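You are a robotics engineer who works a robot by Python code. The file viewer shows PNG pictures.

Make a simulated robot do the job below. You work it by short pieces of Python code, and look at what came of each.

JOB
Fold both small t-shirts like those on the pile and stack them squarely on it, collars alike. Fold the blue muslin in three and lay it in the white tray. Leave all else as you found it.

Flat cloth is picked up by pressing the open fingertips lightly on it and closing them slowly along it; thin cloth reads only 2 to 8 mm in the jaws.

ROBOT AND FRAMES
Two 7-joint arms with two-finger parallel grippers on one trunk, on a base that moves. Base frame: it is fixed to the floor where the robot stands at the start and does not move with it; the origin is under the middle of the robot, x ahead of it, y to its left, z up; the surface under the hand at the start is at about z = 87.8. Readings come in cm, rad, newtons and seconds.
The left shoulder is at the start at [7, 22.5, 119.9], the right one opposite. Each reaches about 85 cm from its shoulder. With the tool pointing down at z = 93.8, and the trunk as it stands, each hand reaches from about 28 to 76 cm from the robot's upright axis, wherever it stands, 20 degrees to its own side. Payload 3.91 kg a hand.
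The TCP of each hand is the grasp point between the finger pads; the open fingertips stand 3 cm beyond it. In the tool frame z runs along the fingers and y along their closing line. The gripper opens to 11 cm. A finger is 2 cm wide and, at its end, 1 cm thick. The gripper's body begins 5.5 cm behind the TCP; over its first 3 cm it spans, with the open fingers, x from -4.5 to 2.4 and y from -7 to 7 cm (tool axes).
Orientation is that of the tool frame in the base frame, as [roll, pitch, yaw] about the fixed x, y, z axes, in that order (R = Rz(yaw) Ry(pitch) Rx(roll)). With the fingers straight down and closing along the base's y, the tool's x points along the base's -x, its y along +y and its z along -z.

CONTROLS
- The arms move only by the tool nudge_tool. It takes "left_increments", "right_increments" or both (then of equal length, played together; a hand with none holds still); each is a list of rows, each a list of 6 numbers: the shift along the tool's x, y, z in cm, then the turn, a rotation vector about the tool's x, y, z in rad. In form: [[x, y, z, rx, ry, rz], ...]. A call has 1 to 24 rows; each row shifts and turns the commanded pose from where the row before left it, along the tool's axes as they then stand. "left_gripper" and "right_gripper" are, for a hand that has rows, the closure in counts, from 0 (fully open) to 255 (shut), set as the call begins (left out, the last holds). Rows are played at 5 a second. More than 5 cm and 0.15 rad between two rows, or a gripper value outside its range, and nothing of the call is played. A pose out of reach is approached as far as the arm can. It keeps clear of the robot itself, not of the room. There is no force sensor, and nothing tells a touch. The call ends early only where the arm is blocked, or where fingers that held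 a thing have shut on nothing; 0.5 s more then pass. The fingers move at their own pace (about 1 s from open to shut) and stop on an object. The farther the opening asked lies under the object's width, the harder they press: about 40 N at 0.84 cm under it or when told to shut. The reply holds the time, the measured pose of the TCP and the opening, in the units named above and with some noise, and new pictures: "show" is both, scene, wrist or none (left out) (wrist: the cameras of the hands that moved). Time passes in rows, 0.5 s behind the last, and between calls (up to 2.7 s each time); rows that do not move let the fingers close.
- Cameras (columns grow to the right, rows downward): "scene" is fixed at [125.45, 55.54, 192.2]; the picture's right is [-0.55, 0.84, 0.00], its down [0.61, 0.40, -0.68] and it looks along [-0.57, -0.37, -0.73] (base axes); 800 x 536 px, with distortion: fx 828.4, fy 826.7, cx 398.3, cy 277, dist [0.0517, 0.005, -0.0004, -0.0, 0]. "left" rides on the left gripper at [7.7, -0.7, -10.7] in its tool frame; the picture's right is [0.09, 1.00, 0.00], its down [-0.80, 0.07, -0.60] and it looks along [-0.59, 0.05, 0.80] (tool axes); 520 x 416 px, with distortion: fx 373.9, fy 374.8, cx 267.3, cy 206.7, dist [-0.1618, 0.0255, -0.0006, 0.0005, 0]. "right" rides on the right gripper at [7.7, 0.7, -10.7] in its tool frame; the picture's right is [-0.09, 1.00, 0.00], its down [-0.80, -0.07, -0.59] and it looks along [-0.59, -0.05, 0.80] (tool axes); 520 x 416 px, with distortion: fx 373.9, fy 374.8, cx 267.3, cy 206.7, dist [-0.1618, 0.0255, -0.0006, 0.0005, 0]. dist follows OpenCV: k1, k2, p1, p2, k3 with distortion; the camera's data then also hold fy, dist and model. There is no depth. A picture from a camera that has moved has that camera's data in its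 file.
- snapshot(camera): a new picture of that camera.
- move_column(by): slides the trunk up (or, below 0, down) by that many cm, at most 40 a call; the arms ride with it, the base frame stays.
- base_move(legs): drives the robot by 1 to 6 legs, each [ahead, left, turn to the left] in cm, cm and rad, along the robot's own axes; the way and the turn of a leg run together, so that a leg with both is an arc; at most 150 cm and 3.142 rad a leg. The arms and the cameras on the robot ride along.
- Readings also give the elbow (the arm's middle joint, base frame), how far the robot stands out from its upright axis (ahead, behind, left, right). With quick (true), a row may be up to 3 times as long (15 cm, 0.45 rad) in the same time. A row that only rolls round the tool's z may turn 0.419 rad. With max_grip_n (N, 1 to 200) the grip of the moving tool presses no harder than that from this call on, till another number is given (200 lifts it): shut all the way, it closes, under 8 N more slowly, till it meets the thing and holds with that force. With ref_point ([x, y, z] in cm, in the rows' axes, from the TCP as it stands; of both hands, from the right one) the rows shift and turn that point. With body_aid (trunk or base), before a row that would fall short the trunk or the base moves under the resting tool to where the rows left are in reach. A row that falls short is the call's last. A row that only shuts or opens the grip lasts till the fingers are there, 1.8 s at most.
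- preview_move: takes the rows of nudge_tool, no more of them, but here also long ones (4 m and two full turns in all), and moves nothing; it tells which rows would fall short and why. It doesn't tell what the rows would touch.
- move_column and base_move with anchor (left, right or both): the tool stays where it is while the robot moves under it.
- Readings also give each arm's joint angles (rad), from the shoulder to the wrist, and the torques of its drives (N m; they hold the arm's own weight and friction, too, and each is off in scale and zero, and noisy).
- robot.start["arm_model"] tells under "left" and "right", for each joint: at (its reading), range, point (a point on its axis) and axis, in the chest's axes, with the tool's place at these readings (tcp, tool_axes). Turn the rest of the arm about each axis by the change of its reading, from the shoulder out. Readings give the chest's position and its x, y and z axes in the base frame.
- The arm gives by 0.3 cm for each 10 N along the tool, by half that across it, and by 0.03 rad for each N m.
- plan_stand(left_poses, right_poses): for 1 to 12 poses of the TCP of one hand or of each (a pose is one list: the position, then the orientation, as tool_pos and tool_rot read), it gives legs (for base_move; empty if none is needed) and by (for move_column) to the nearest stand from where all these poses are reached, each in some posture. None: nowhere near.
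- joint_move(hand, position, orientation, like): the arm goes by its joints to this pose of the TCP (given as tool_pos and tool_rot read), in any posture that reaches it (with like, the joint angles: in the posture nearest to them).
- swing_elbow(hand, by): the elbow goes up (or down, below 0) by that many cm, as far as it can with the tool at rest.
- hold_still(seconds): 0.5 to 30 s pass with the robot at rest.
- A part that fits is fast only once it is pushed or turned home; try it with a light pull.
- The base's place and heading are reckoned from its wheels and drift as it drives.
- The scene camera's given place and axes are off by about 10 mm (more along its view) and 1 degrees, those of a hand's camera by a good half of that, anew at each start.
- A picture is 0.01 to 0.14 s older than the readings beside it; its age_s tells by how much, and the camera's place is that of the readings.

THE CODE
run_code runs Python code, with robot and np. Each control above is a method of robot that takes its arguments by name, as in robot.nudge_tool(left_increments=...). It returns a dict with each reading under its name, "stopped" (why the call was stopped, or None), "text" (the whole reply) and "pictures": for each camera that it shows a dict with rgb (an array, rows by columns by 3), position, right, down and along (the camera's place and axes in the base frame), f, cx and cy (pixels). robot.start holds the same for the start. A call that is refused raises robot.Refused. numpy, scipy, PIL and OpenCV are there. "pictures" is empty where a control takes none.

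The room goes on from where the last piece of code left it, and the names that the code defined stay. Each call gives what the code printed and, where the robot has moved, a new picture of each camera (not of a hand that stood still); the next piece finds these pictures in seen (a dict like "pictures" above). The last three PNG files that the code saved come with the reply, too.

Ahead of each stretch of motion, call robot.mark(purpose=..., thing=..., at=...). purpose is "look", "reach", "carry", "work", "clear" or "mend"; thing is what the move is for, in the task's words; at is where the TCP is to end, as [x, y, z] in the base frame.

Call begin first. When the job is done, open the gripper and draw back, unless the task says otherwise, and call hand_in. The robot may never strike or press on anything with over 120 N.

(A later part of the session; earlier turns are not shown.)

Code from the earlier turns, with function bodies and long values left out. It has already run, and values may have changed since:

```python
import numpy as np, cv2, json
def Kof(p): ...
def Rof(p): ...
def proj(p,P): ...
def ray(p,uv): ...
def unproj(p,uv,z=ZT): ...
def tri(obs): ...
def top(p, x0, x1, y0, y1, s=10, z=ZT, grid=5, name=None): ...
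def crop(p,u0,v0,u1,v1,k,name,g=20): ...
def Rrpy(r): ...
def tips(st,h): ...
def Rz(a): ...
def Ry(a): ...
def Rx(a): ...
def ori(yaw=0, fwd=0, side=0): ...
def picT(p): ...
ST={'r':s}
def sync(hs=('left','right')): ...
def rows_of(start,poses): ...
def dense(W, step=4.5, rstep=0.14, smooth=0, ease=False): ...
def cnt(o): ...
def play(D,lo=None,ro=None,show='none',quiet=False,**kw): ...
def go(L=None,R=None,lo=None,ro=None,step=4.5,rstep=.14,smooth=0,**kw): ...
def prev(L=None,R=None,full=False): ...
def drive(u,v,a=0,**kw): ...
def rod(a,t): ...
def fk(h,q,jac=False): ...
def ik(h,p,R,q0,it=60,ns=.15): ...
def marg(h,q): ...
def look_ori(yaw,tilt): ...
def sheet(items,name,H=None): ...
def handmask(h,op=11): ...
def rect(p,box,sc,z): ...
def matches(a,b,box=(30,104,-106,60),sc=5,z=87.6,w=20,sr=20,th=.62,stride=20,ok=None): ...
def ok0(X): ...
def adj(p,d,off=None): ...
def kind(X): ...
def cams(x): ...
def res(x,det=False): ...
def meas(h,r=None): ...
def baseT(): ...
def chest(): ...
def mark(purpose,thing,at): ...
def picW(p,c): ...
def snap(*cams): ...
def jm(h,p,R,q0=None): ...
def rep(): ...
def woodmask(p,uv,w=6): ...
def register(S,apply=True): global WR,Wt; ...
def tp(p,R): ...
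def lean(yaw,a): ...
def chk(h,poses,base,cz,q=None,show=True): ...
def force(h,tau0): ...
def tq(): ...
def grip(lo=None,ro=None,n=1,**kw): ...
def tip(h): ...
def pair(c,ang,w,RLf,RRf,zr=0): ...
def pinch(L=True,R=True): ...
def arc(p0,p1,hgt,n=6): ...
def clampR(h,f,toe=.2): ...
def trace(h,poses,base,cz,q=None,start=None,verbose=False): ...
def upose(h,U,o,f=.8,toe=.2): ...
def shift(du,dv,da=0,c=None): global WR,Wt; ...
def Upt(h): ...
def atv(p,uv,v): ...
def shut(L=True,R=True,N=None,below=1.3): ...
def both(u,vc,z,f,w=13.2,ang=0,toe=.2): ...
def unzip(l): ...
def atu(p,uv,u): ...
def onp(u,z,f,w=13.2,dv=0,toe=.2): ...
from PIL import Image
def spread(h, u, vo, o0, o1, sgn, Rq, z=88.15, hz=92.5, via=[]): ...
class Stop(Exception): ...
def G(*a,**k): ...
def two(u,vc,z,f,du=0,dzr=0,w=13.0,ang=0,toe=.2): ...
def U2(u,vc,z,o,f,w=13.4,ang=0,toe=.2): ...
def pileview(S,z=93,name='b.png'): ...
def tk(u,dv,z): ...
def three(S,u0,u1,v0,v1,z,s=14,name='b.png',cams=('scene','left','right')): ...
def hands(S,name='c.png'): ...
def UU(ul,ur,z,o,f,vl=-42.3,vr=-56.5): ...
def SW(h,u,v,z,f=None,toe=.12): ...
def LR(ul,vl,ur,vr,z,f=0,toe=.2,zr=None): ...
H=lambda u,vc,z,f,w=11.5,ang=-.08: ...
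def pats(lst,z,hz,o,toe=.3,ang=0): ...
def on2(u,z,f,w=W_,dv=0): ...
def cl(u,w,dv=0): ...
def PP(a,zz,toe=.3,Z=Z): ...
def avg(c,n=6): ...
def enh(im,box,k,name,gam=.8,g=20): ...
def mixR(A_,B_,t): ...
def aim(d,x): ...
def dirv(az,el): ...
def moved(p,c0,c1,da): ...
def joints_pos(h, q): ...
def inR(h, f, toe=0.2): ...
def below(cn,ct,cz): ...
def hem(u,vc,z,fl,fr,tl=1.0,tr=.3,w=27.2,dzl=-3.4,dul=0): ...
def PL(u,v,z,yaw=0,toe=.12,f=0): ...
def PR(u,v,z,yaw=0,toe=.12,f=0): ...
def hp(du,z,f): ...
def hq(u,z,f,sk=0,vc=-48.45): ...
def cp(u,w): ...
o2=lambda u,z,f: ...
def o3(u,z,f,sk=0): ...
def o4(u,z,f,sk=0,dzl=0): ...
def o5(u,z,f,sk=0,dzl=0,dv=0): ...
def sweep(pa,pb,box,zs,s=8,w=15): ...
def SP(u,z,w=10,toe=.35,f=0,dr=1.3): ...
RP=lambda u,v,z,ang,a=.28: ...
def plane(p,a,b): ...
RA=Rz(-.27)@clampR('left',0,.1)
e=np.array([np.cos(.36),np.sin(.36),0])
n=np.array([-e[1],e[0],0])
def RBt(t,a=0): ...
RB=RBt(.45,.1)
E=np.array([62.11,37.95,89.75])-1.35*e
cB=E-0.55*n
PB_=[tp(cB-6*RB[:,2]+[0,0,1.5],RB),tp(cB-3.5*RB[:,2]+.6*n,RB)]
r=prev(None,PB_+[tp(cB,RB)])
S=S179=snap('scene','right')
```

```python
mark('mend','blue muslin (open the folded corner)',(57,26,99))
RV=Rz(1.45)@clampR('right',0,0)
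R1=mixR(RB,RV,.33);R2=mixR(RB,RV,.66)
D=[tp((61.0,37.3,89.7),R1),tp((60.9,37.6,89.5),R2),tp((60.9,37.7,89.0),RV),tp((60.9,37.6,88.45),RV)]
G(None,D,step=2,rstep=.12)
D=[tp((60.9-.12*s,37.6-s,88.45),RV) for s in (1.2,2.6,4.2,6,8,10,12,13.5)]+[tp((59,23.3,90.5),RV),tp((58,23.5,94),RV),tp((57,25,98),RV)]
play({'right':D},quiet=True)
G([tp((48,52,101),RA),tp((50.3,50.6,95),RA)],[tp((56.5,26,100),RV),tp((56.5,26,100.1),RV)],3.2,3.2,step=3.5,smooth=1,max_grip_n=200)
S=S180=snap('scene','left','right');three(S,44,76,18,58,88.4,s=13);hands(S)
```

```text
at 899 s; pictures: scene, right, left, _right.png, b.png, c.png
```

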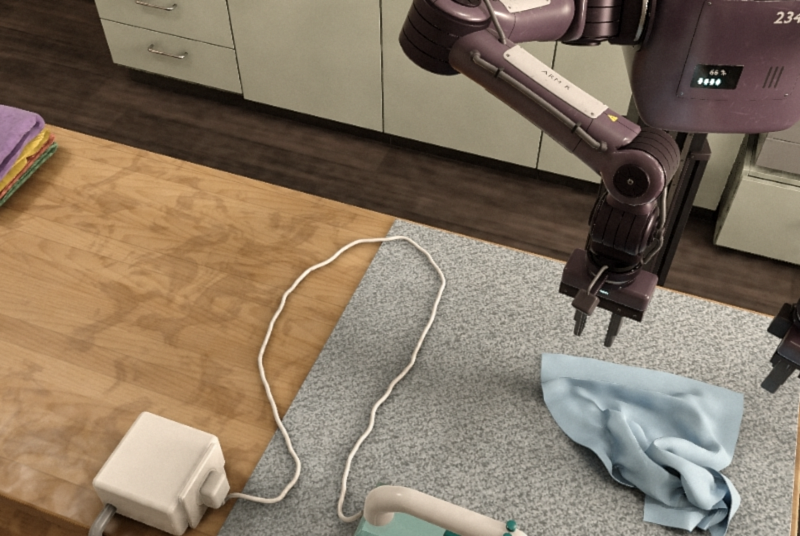

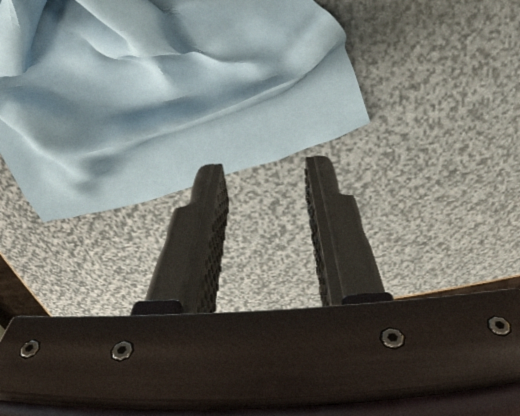

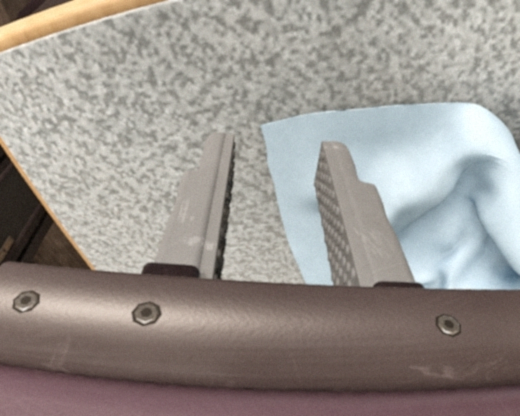

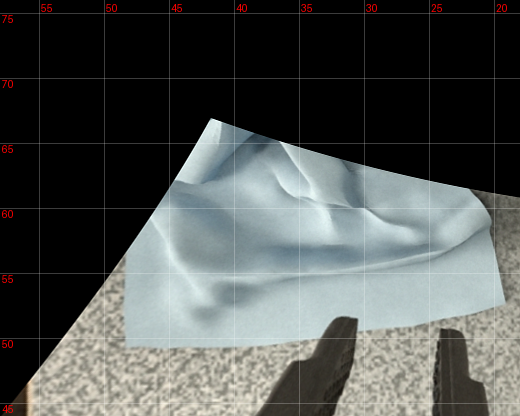

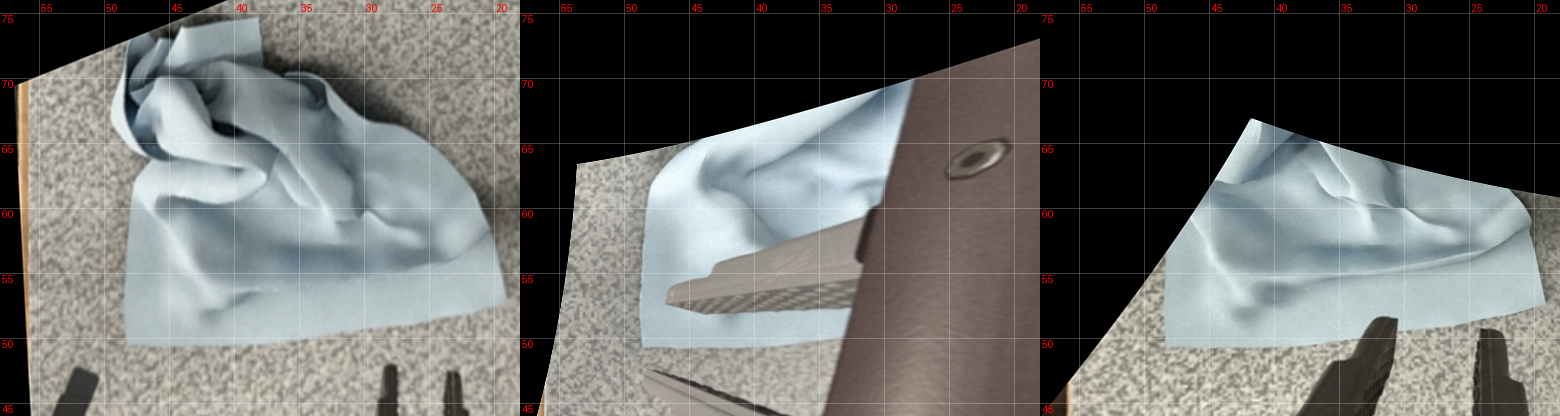

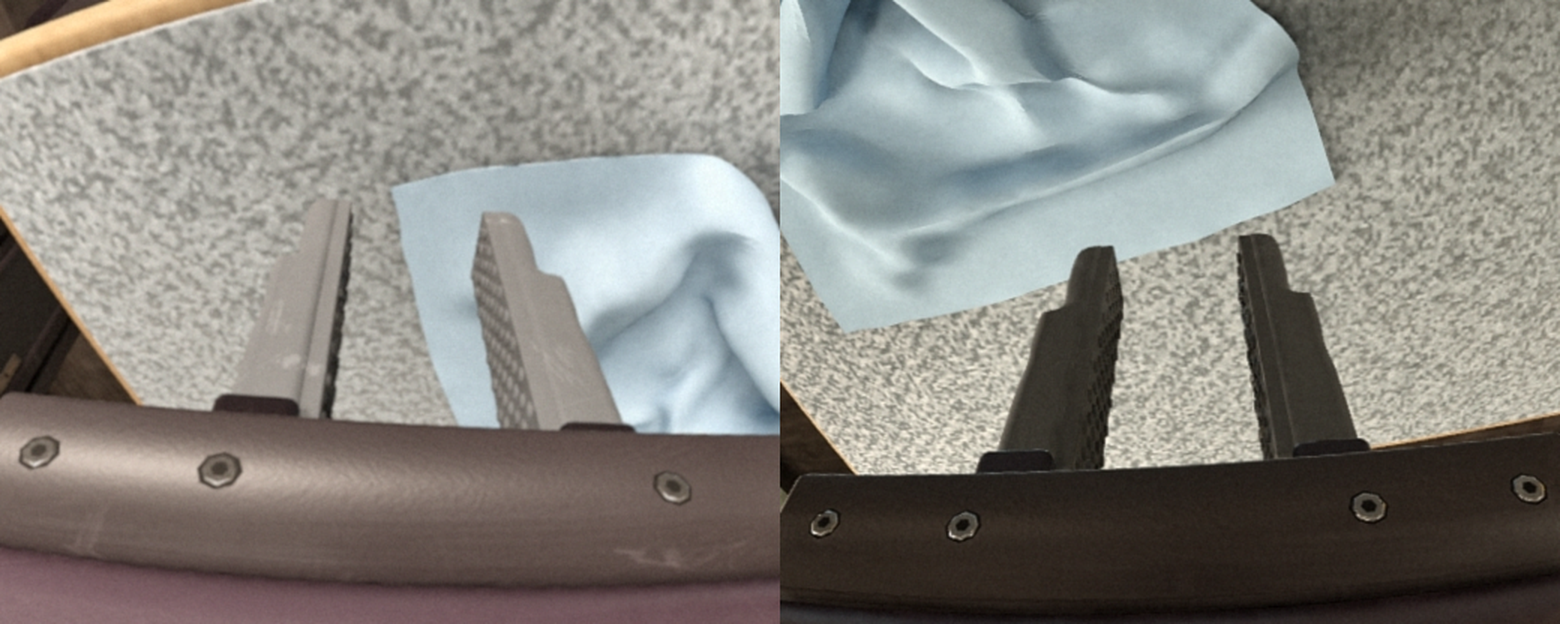

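```python
XA,e1=tri([(S['left'],(262,124)),(S['right'],(45,221))]);print(XA.round(2),e1)
XA=unproj(S['left'],(262,124),88.2)[0];XB=unproj(S['right'],(369,120),88.2)[0];print(XA.round(2),XB.round(2),np.linalg.norm(XA-XB))
def CP(h,corner,ang,z,inu=1.7,inv=1.25,f=0,toe=0):
    sg=1 if h=='left' else -1;Z=Rz(ang)
    p=np.array([corner[0],corner[1],0])+Z@[inu,-sg*inv,z]
    return tp(p,Z@clampR(h,f,toe))
mark('reach','blue muslin (two near corners)',(51,47.4,91))
PL_=[CP('left',XA,0,93),CP('left',XA,0,90)];PR_=[CP('right',XB,.17,94),CP('right',XB,.17,90)]
r=prev(PL_+[CP('left',XA,0,88.1)],PR_+[CP('right',XB,.17,88.1)])
if 'every row' in r['text']:
    G(PL_,PR_,3.0,3.0,step=3,smooth=1)
    play({'left':[CP('left',XA,0,z) for z in(88.8,88.3,88.08)],'right':[CP('right',XB,.17,z) for z in(88.8,88.3,88.08)]})
    S=S181=snap('left','right');hands(S,'a.png')
```

```text
[49.24 48.35 88.09] [0.11163583683485037, 0.11163583683486394]
[49.36 48.46 88.2 ] [52.7  19.11 88.2 ] 29.5448625598152
every row is in reach
left tcp [51.16 47.16 91.33] tip [51.15 47.17 88.33] err [ 0.1  -0.06  0.25] 0.007 open 2.92 q [ 1.7   0.12 -2.13  1.5  -1.04  0.16  1.06]
right tcp [54.21 20.48 91.28] tip [54.21 20.5  88.28] err [ 0.04 -0.14  0.2 ] 0.005 open 2.99 q [ 1.7   0.94 -2.13  1.94 -1.12 -0.09  1.11]
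t 903.4 base [ 6.735 30.71   0.327] chest z 128.9 stopped None
at 903 s; pictures: scene, right, left, a.png
```

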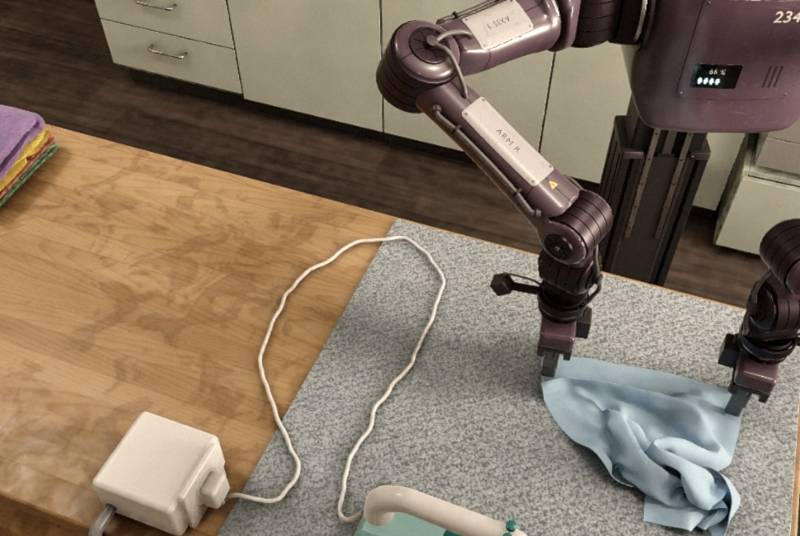

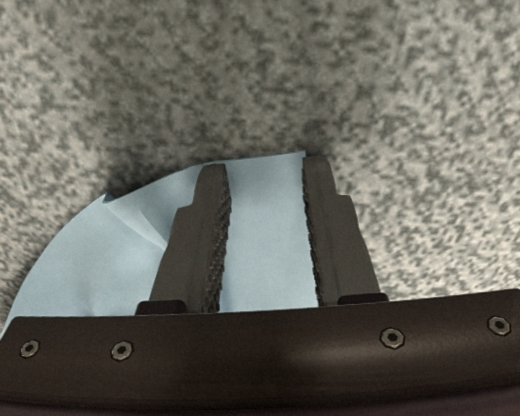

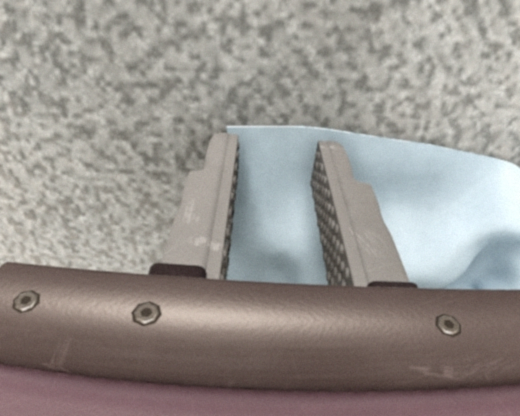

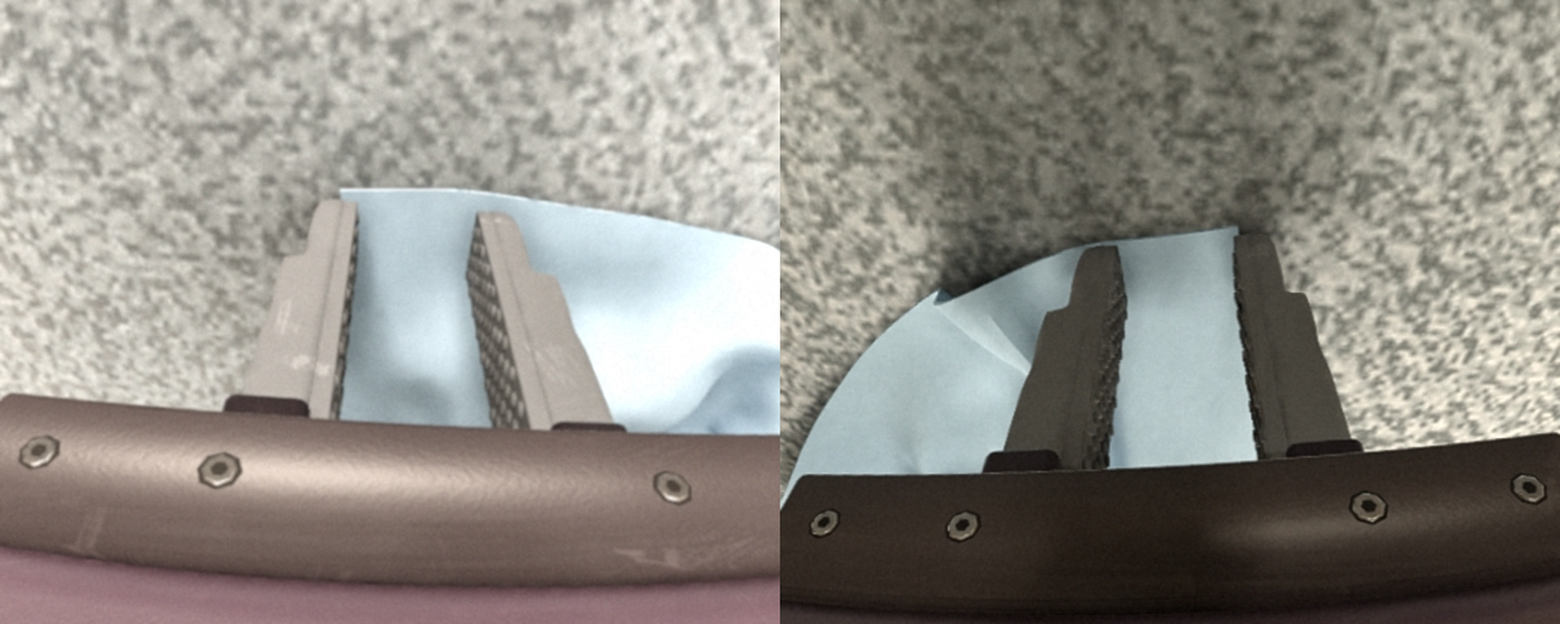

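```python
shut(True,True,N=9)
S=S182=snap('left','right');hands(S,'a.png')
```

```text
left tcp [51.17 47.13 91.34] tip [51.19 47.15 88.34] err [ 0.11 -0.08  0.26] 0.009 open 1.19 q [ 1.7   0.13 -2.12  1.51 -1.04  0.15  1.06]
right tcp [54.17 20.51 91.29] tip [54.17 20.51 88.29] err [ 0.01 -0.11  0.21] 0.004 open 0.0 q [ 1.7   0.94 -2.13  1.94 -1.12 -0.08  1.12]
t 906.0 base [ 6.738 30.72   0.327] chest z 128.89 stopped None
at 906 s; pictures: scene, right, left, a.png
```

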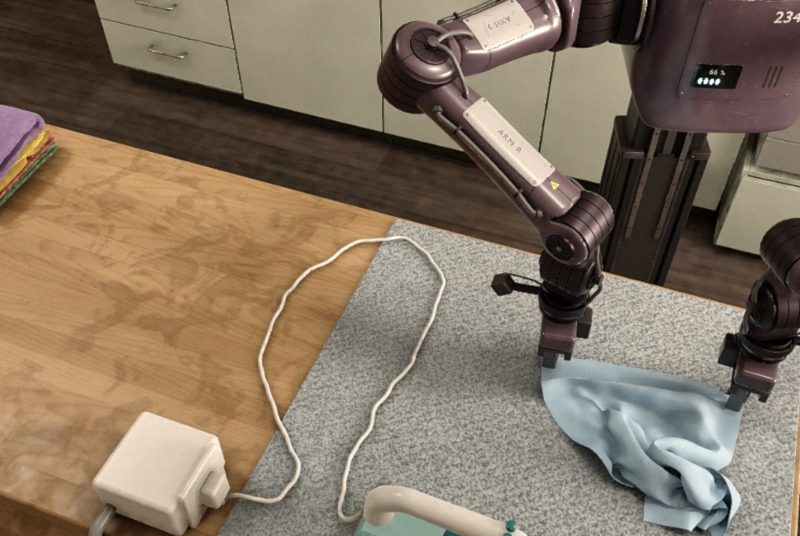

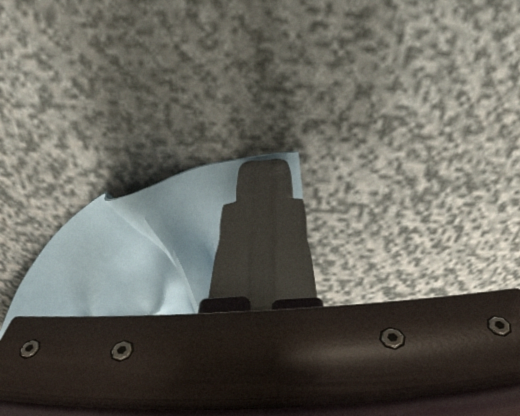

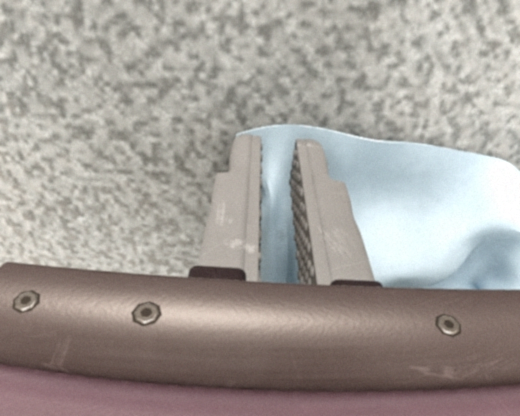

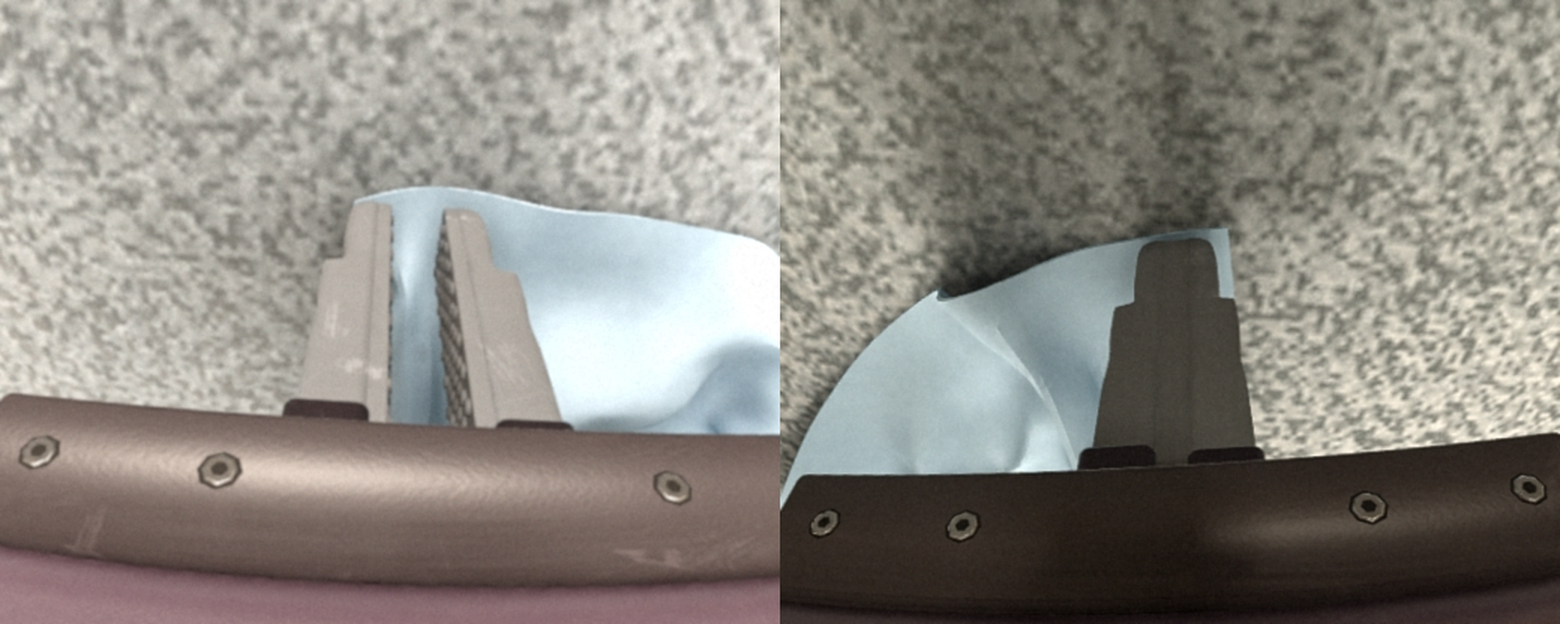

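```python
mark('mend','blue muslin (right corner)',(54.2,20.6,91))
play({'right':[CP('right',XB,.17,88.4,inu=1.6)]*3},None,3.0,max_grip_n=200,quiet=True)
play({'right':[CP('right',XB,.17,88.0,inu=1.6),CP('right',XB,.17,87.88,inu=1.6)]})
shut(True,True,N=16,below=.7)
S=S183=snap('left','right');hands(S,'a.png')
```

```text
left tcp [51.16 47.12 91.34] tip [51.18 47.14 88.34] err [ 0.1  -0.09  0.26] 0.009 open 1.19 q [ 1.7   0.13 -2.12  1.51 -1.04  0.15  1.06]
right tcp [54.06 20.48 91.28] tip [54.06 20.48 88.28] err [-0.01 -0.13  0.4 ] 0.002 open 2.99 q [ 1.7   0.94 -2.12  1.94 -1.12 -0.09  1.12]
t 907.3 base [ 6.738 30.72   0.327] chest z 128.91 stopped None
left tcp [51.16 47.13 91.34] tip [51.16 47.14 88.34] err [ 0.1  -0.08  0.26] 0.006 open 1.12 q [ 1.7   0.12 -2.12  1.5  -1.04  0.16  1.06]
right tcp [54.11 20.51 91.28] tip [54.13 20.52 88.28] err [ 0.04 -0.1   0.4 ] 0.007 open 0.0 q [ 1.7   0.94 -2.12  1.95 -1.12 -0.1   1.12]
t 913.2 base [ 6.738 30.72   0.327] chest z 128.89 stopped None
at 913 s; pictures: scene, a.png
```

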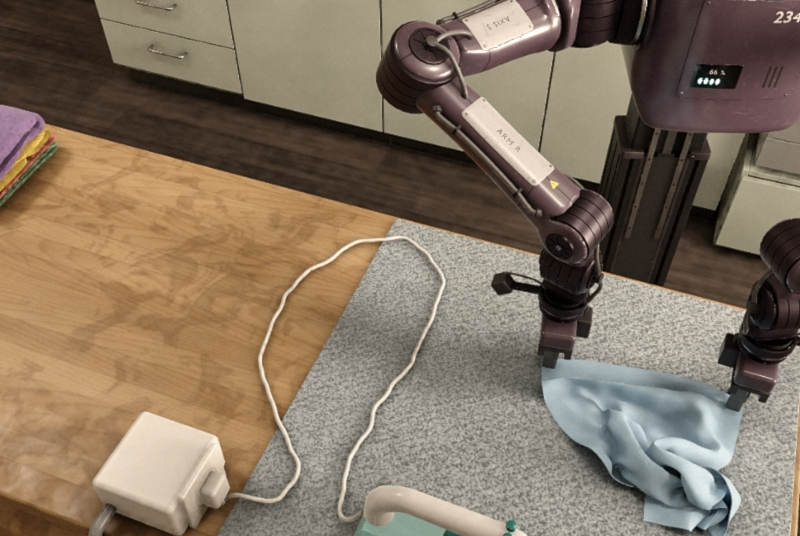

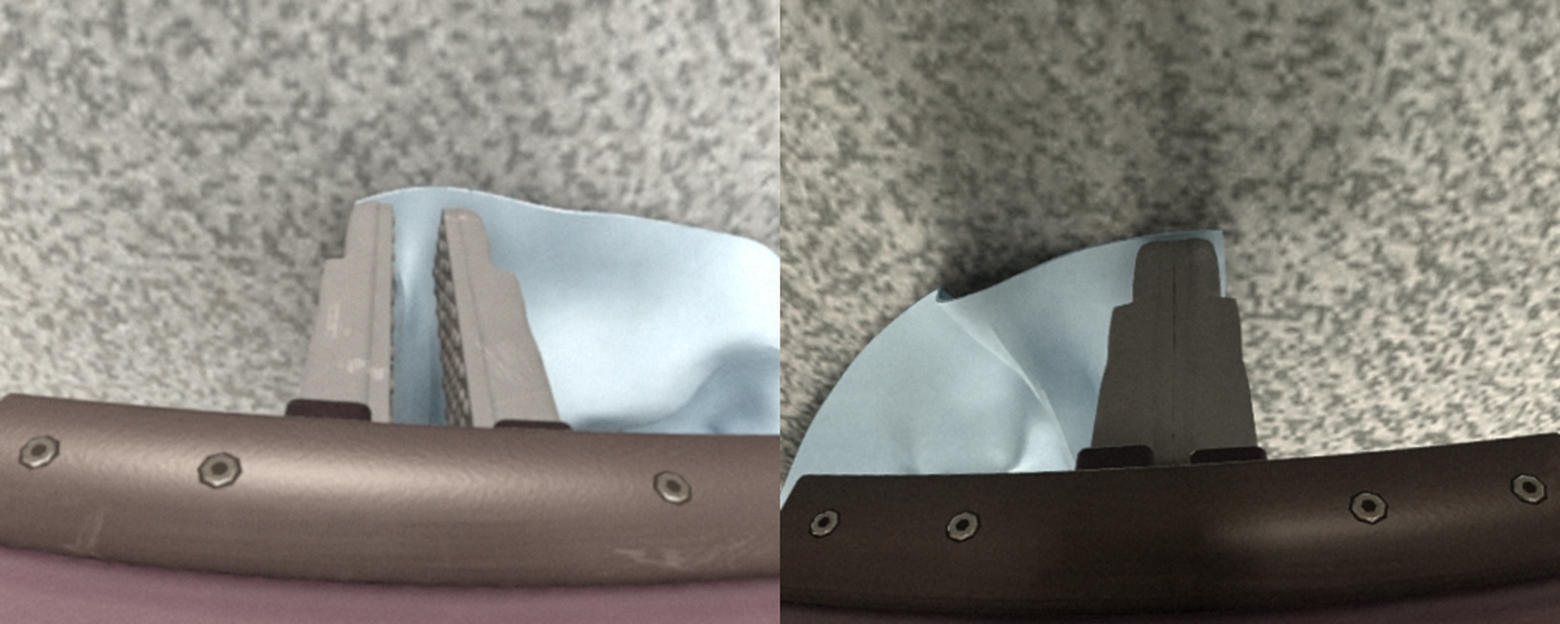

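```python
enh(avg('left'),(200,100,400,290),5,'a.png',gam=1.6)
enh(avg('right'),(150,120,350,310),5,'b.png',gam=1.0)
enh(avg('scene'),(700,370,780,440),10,'c.png',gam=1.0)
print(ST['r']['left_joint torques'],ST['r']['right_joint torques'])
```

```text
[15.29, 0.45, 5.37, -1.04, -0.11, 0.19, 0.03] [10.49, -0.63, 4.9, 0.12, 0.02, -0.17, -0.19]
at 913 s; pictures: a.png, b.png, c.png
```

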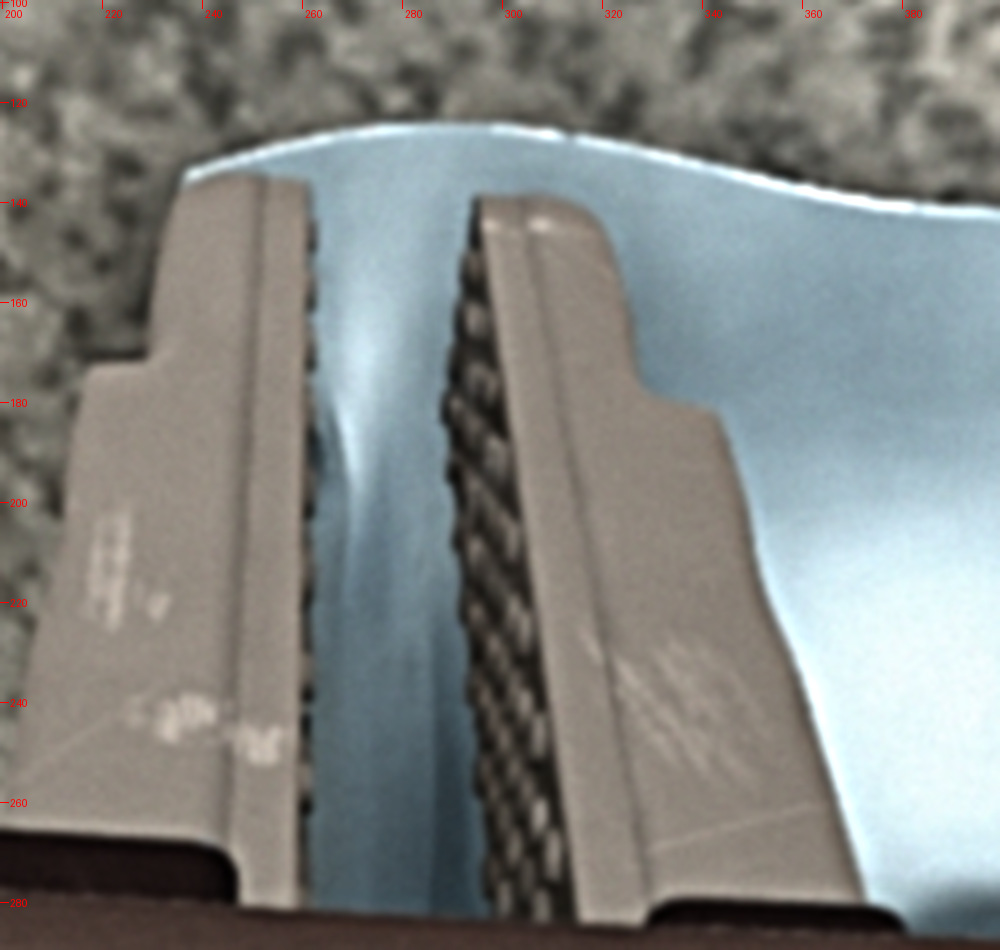

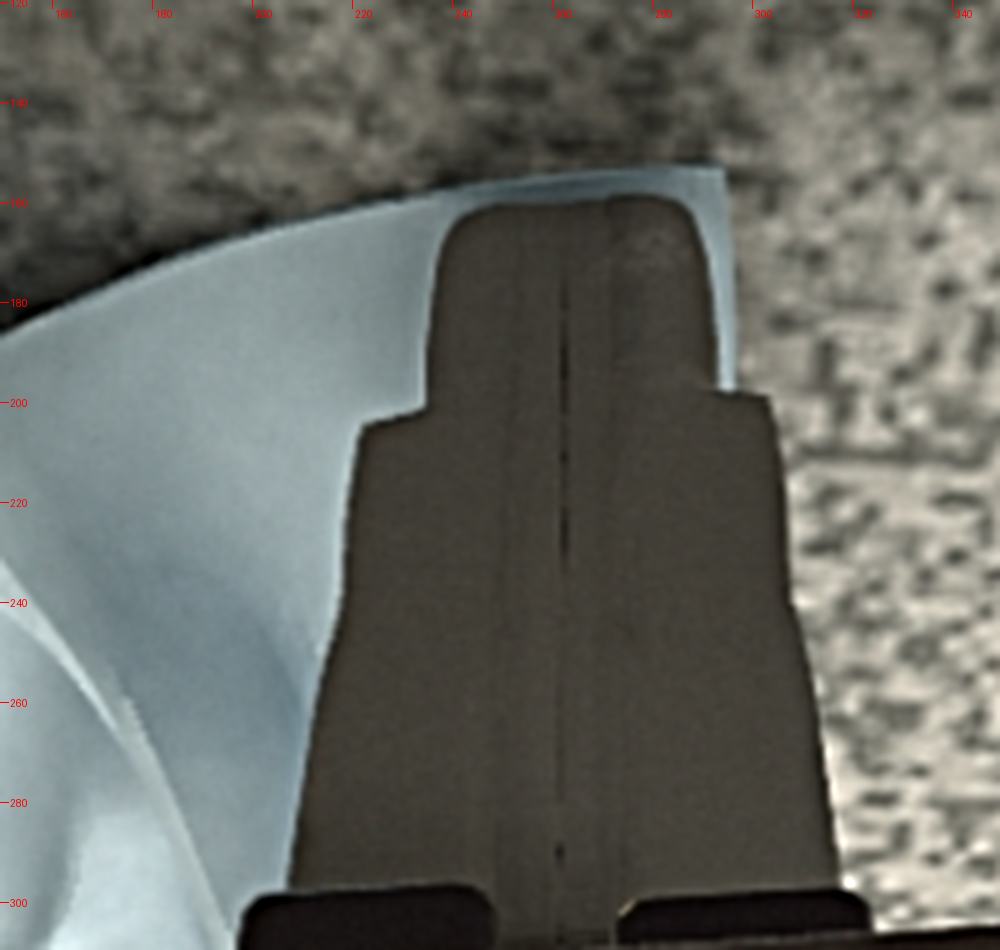

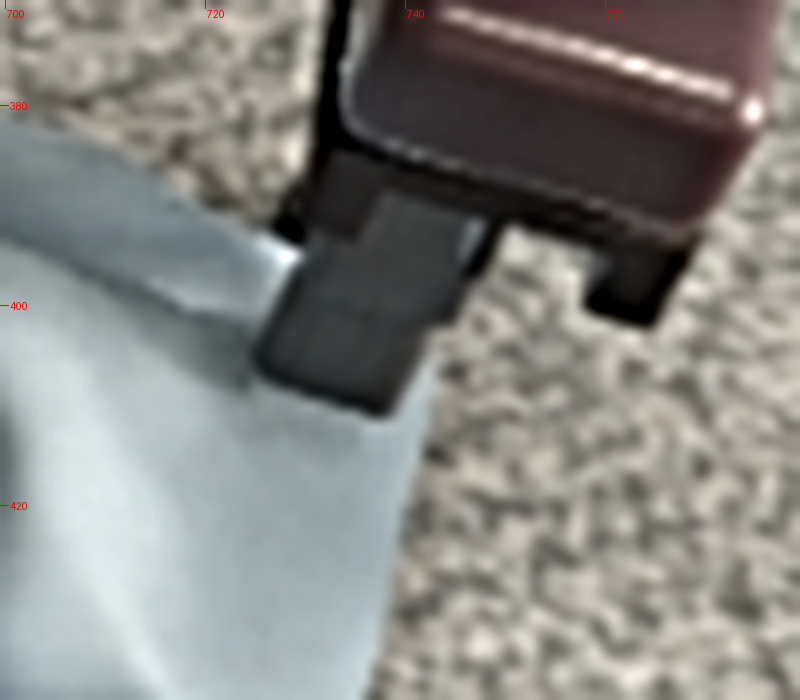

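```python
mark('mend','blue muslin (two near corners, wider pinch)',(51.4,47.2,91))
play({'left':[CP('left',XA,0,88.7,1.8,f=.03),CP('left',XA,0,89.2,2,f=.05),CP('left',XA,0,89.2,2,f=.05)],'right':[CP('right',XB,.17,88.7,1.8,f=.03),CP('right',XB,.17,89.2,2.1,f=.05),CP('right',XB,.17,89.2,2.1,f=.05)]},4.8,4.8,max_grip_n=200)
S=S184=snap('left','right');hands(S,'a.png')
```

```text
left tcp [51.21 47.15 92.21] tip [51.36 47.16 89.21] err [ 0.   -0.06  0.01] 0.002 open 4.83 q [ 1.72  0.16 -2.11  1.57 -1.03  0.1   1.09]
right tcp [54.41 20.48 92.2 ] tip [54.57 20.52 89.2 ] err [ 0.   -0.19  0.  ] 0.007 open 4.79 q [ 1.75  0.96 -2.15  2.   -1.1  -0.13  1.13]
t 914.8 base [ 6.738 30.72   0.327] chest z 128.86 stopped None
at 915 s; pictures: scene, right, left, a.png
```

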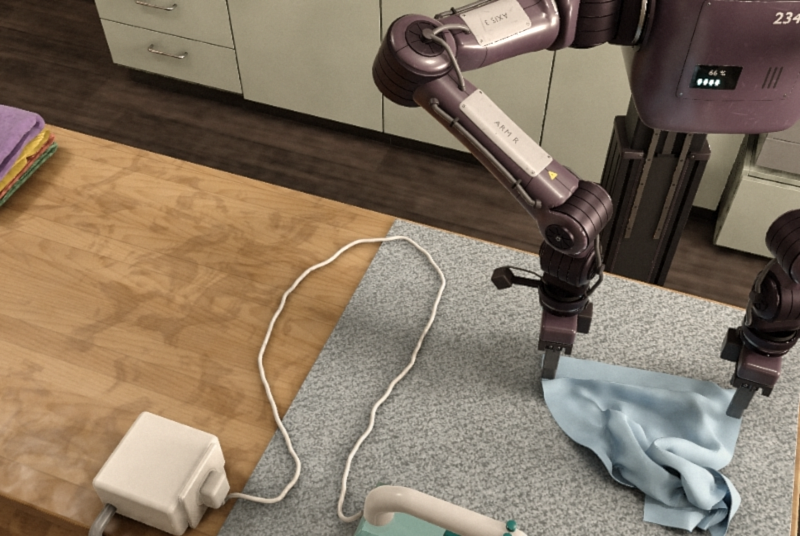

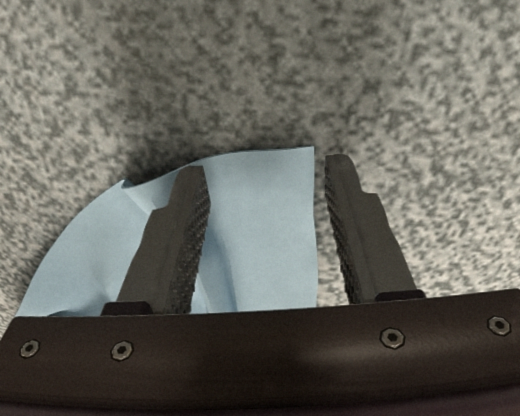

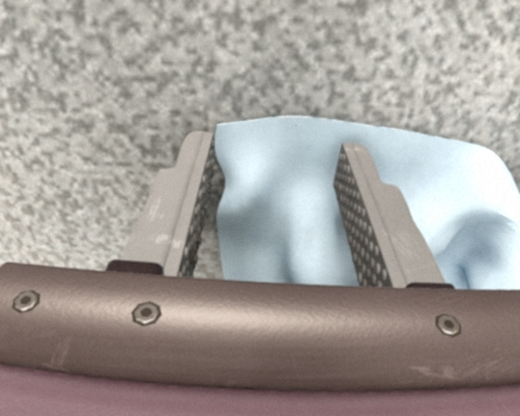

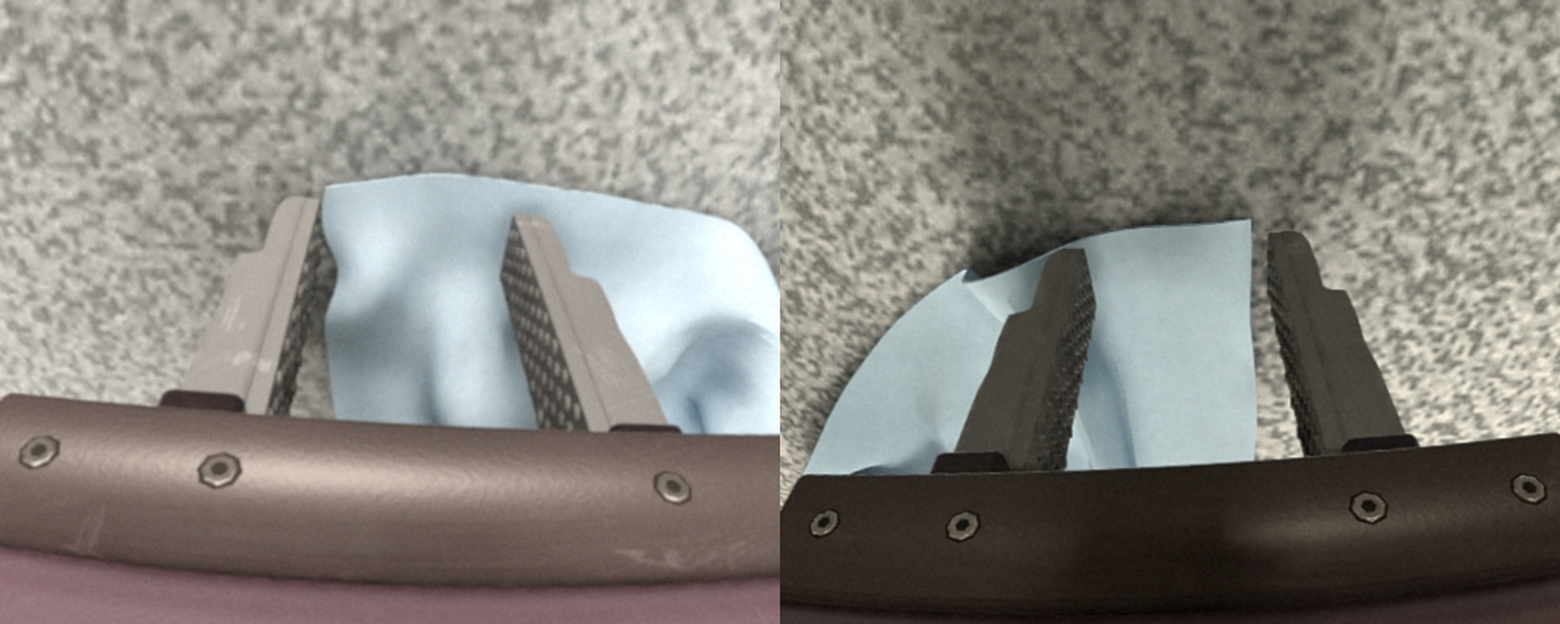

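```python
play({'left':[CP('left',XA,0,z,1.7,f=.05) for z in(88.9,88.4,88.08)],'right':[CP('right',XB,.17,z,2.1,f=.05) for z in(88.9,88.4,88.05)]})
shut(True,True,N=12,below=.7)
S=S185=snap('left','right');hands(S,'a.png')
```

```text
left tcp [50.96 47.14 91.33] tip [51.1  47.14 88.33] err [ 0.05 -0.07  0.25] 0.002 open 4.83 q [ 1.7   0.16 -2.12  1.56 -1.02  0.09  1.08]
right tcp [54.41 20.53 91.31] tip [54.57 20.57 88.31] err [-0.01 -0.14  0.26] 0.008 open 4.79 q [ 1.72  0.96 -2.15  1.98 -1.08 -0.15  1.12]
t 915.7 base [ 6.738 30.72   0.327] chest z 128.89 stopped None
left tcp [50.86 47.15 91.3 ] tip [51.02 47.15 88.3 ] err [-0.05 -0.07  0.22] 0.004 open 0.24 q [ 1.7   0.16 -2.12  1.57 -1.02  0.08  1.08]
right tcp [54.36 20.55 91.26] tip [54.51 20.6  88.26] err [-0.05 -0.11  0.21] 0.007 open 0.27 q [ 1.72  0.96 -2.15  1.97 -1.09 -0.14  1.12]
t 919.5 base [ 6.728 30.722  0.327] chest z 128.87 stopped None
at 920 s; pictures: scene, right, left, a.png
```

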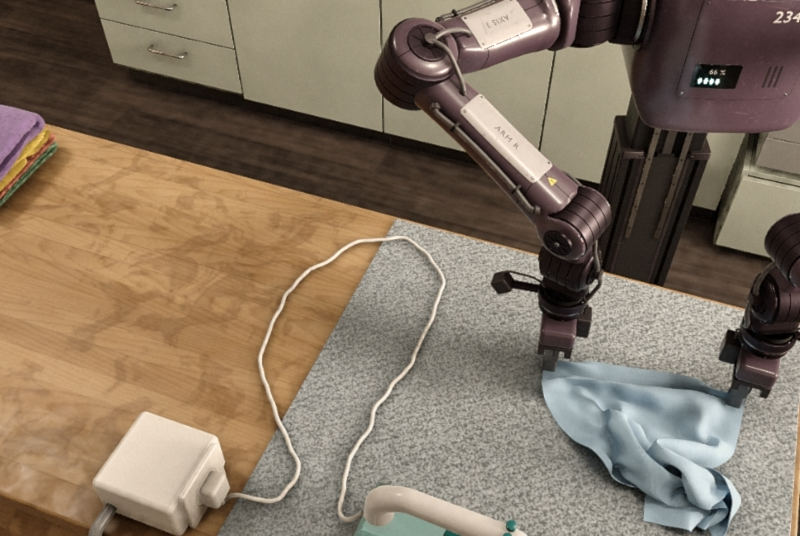

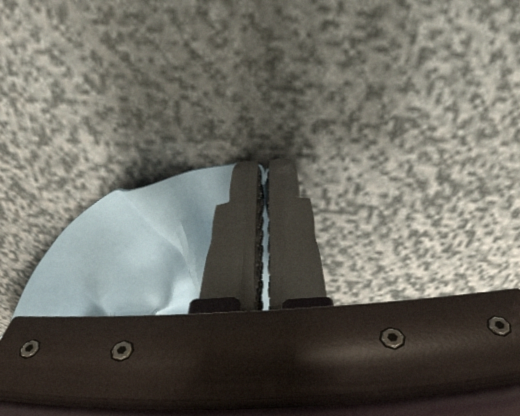

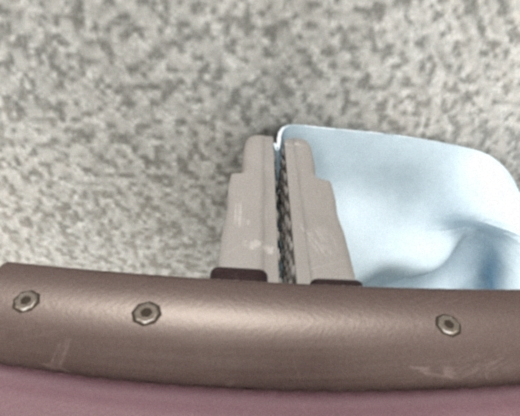

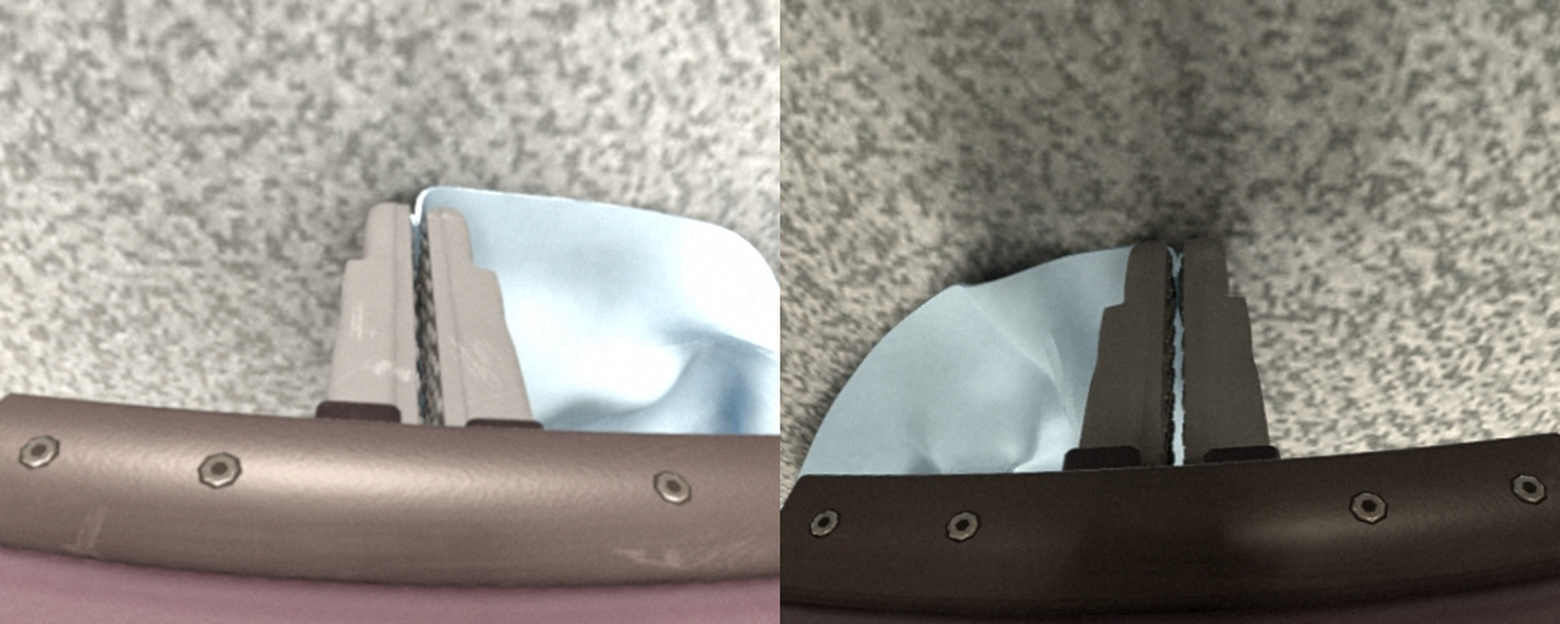

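```python
WM=27.0
def M2(u,vc,z,f=0,ang=0,w=None,toe=0): return both(u,vc,z,f,WM if w is None else w,ang,toe)
P1=[M2(53,33.8,93,.05,.12,26.9),M2(54,33.5,110,.15,.08),M2(54,33,128,.45,.04),M2(53,32,140,.7,0)]
r=prev(*unzip(P1))
for h,w in zip(('left','right'),unzip(P1)): trace(h,w,baseT(),129)
```

```text
right hand would fall short: row 3, 4 (row 3: joint 1, 5 at its end (1 is at the shoulder); short by 3.0 cm and 0.052 rad; another posture of the arm reaches the last pose; with body_aid the robot looks for a place from which the rows are in reach)
left 0.35(j5) 0.31(j5) 0.29(j5) 0.23(j1)
right 0.25(j5) 0.04(j5) X3(j1) X17(j1)
at 920 s; pictures: scene
```

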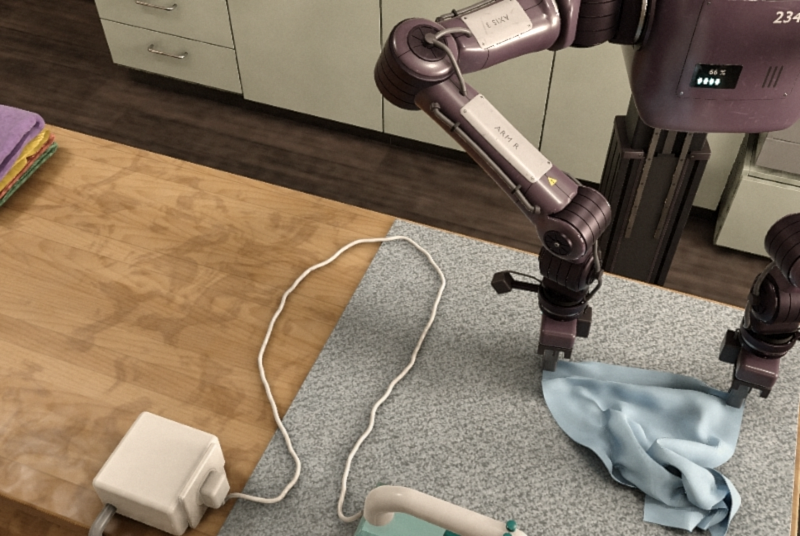

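```python
mark('carry','blue muslin (lift so that it hangs open)',(54,46,140))
G(*unzip([M2(53,33.8,93,.05,.12,26.9),M2(54,33,104,.05,.04)]),step=3,smooth=1)
drive(3,31,0,anchor='both')
for f in (.2,.45,.7):
  for h,w in zip(('left','right'),unzip([M2(55,32,115,f/2),M2(55,31,126,f)])): trace(h,w,baseT(),129)
```

```text
left tcp [ 53.28  46.64 106.92] tip [ 53.42  46.64 103.92] err [0. 0. 0.] 0.0 open 0.27 q [ 2.03  0.59 -2.03  1.76 -1.29  0.28  1.18]
right tcp [ 54.47  19.55 106.94] tip [ 54.61  19.55 103.94] err [0. 0. 0.] 0.0 open 0.27 q [ 2.04  0.45 -2.05  1.69 -1.24  0.33  1.16]
t 925.2 base [ 3.218 31.124  0.002] chest z 128.88 stopped None
left 0.20(j5) 0.19(j5)
right 0.22(j5) 0.19(j5)
left 0.22(j5) 0.20(j5)
right 0.23(j5) 0.20(j5)
left 0.23(j5) 0.20(j5)
right 0.25(j5) 0.20(j5)
at 925 s; pictures: scene, right, left
```

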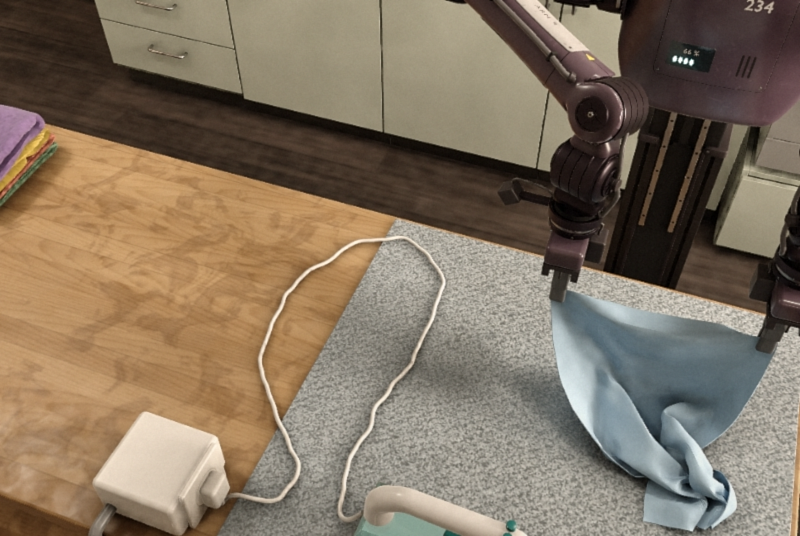

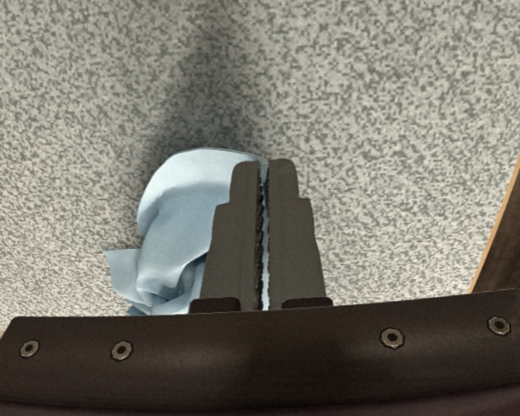

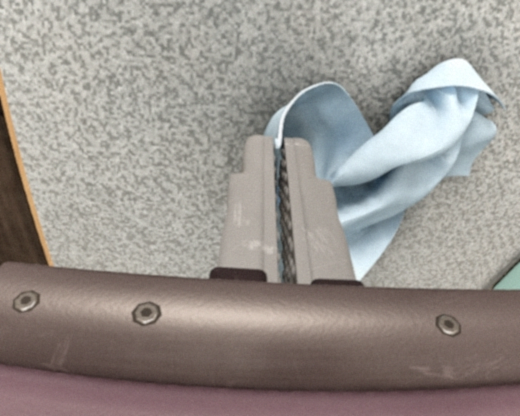

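```python
P1=[M2(54,31,118,.1),M2(53,28,132,.2),M2(52,26,141,.3)]
r=prev(*unzip(P1))
if 'every row' in r['text']:
    G(*unzip(P1),step=3.5,smooth=1);rep()
    S=S186=snap('scene','left','right');hands(S)
```

```text
every row is in reach
left tcp [ 50.87  39.06 143.99] tip [ 51.75  39.06 141.12] err [-0.25 -0.44  0.12] 0.001 open 0.27 q [ 2.93  0.07 -2.34  1.34 -1.35  1.15  0.96]
right tcp [ 50.74  12.33 143.91] tip [ 51.62  12.34 141.04] err [-0.38 -0.17  0.04] 0.006 open 0.27 q [ 2.98  0.28 -2.44  1.44 -1.44  1.06  0.74]
t 929.0 base [ 3.218 31.124  0.002] chest z 128.84 stopped None
at 930 s; pictures: scene, right, left, c.png
```

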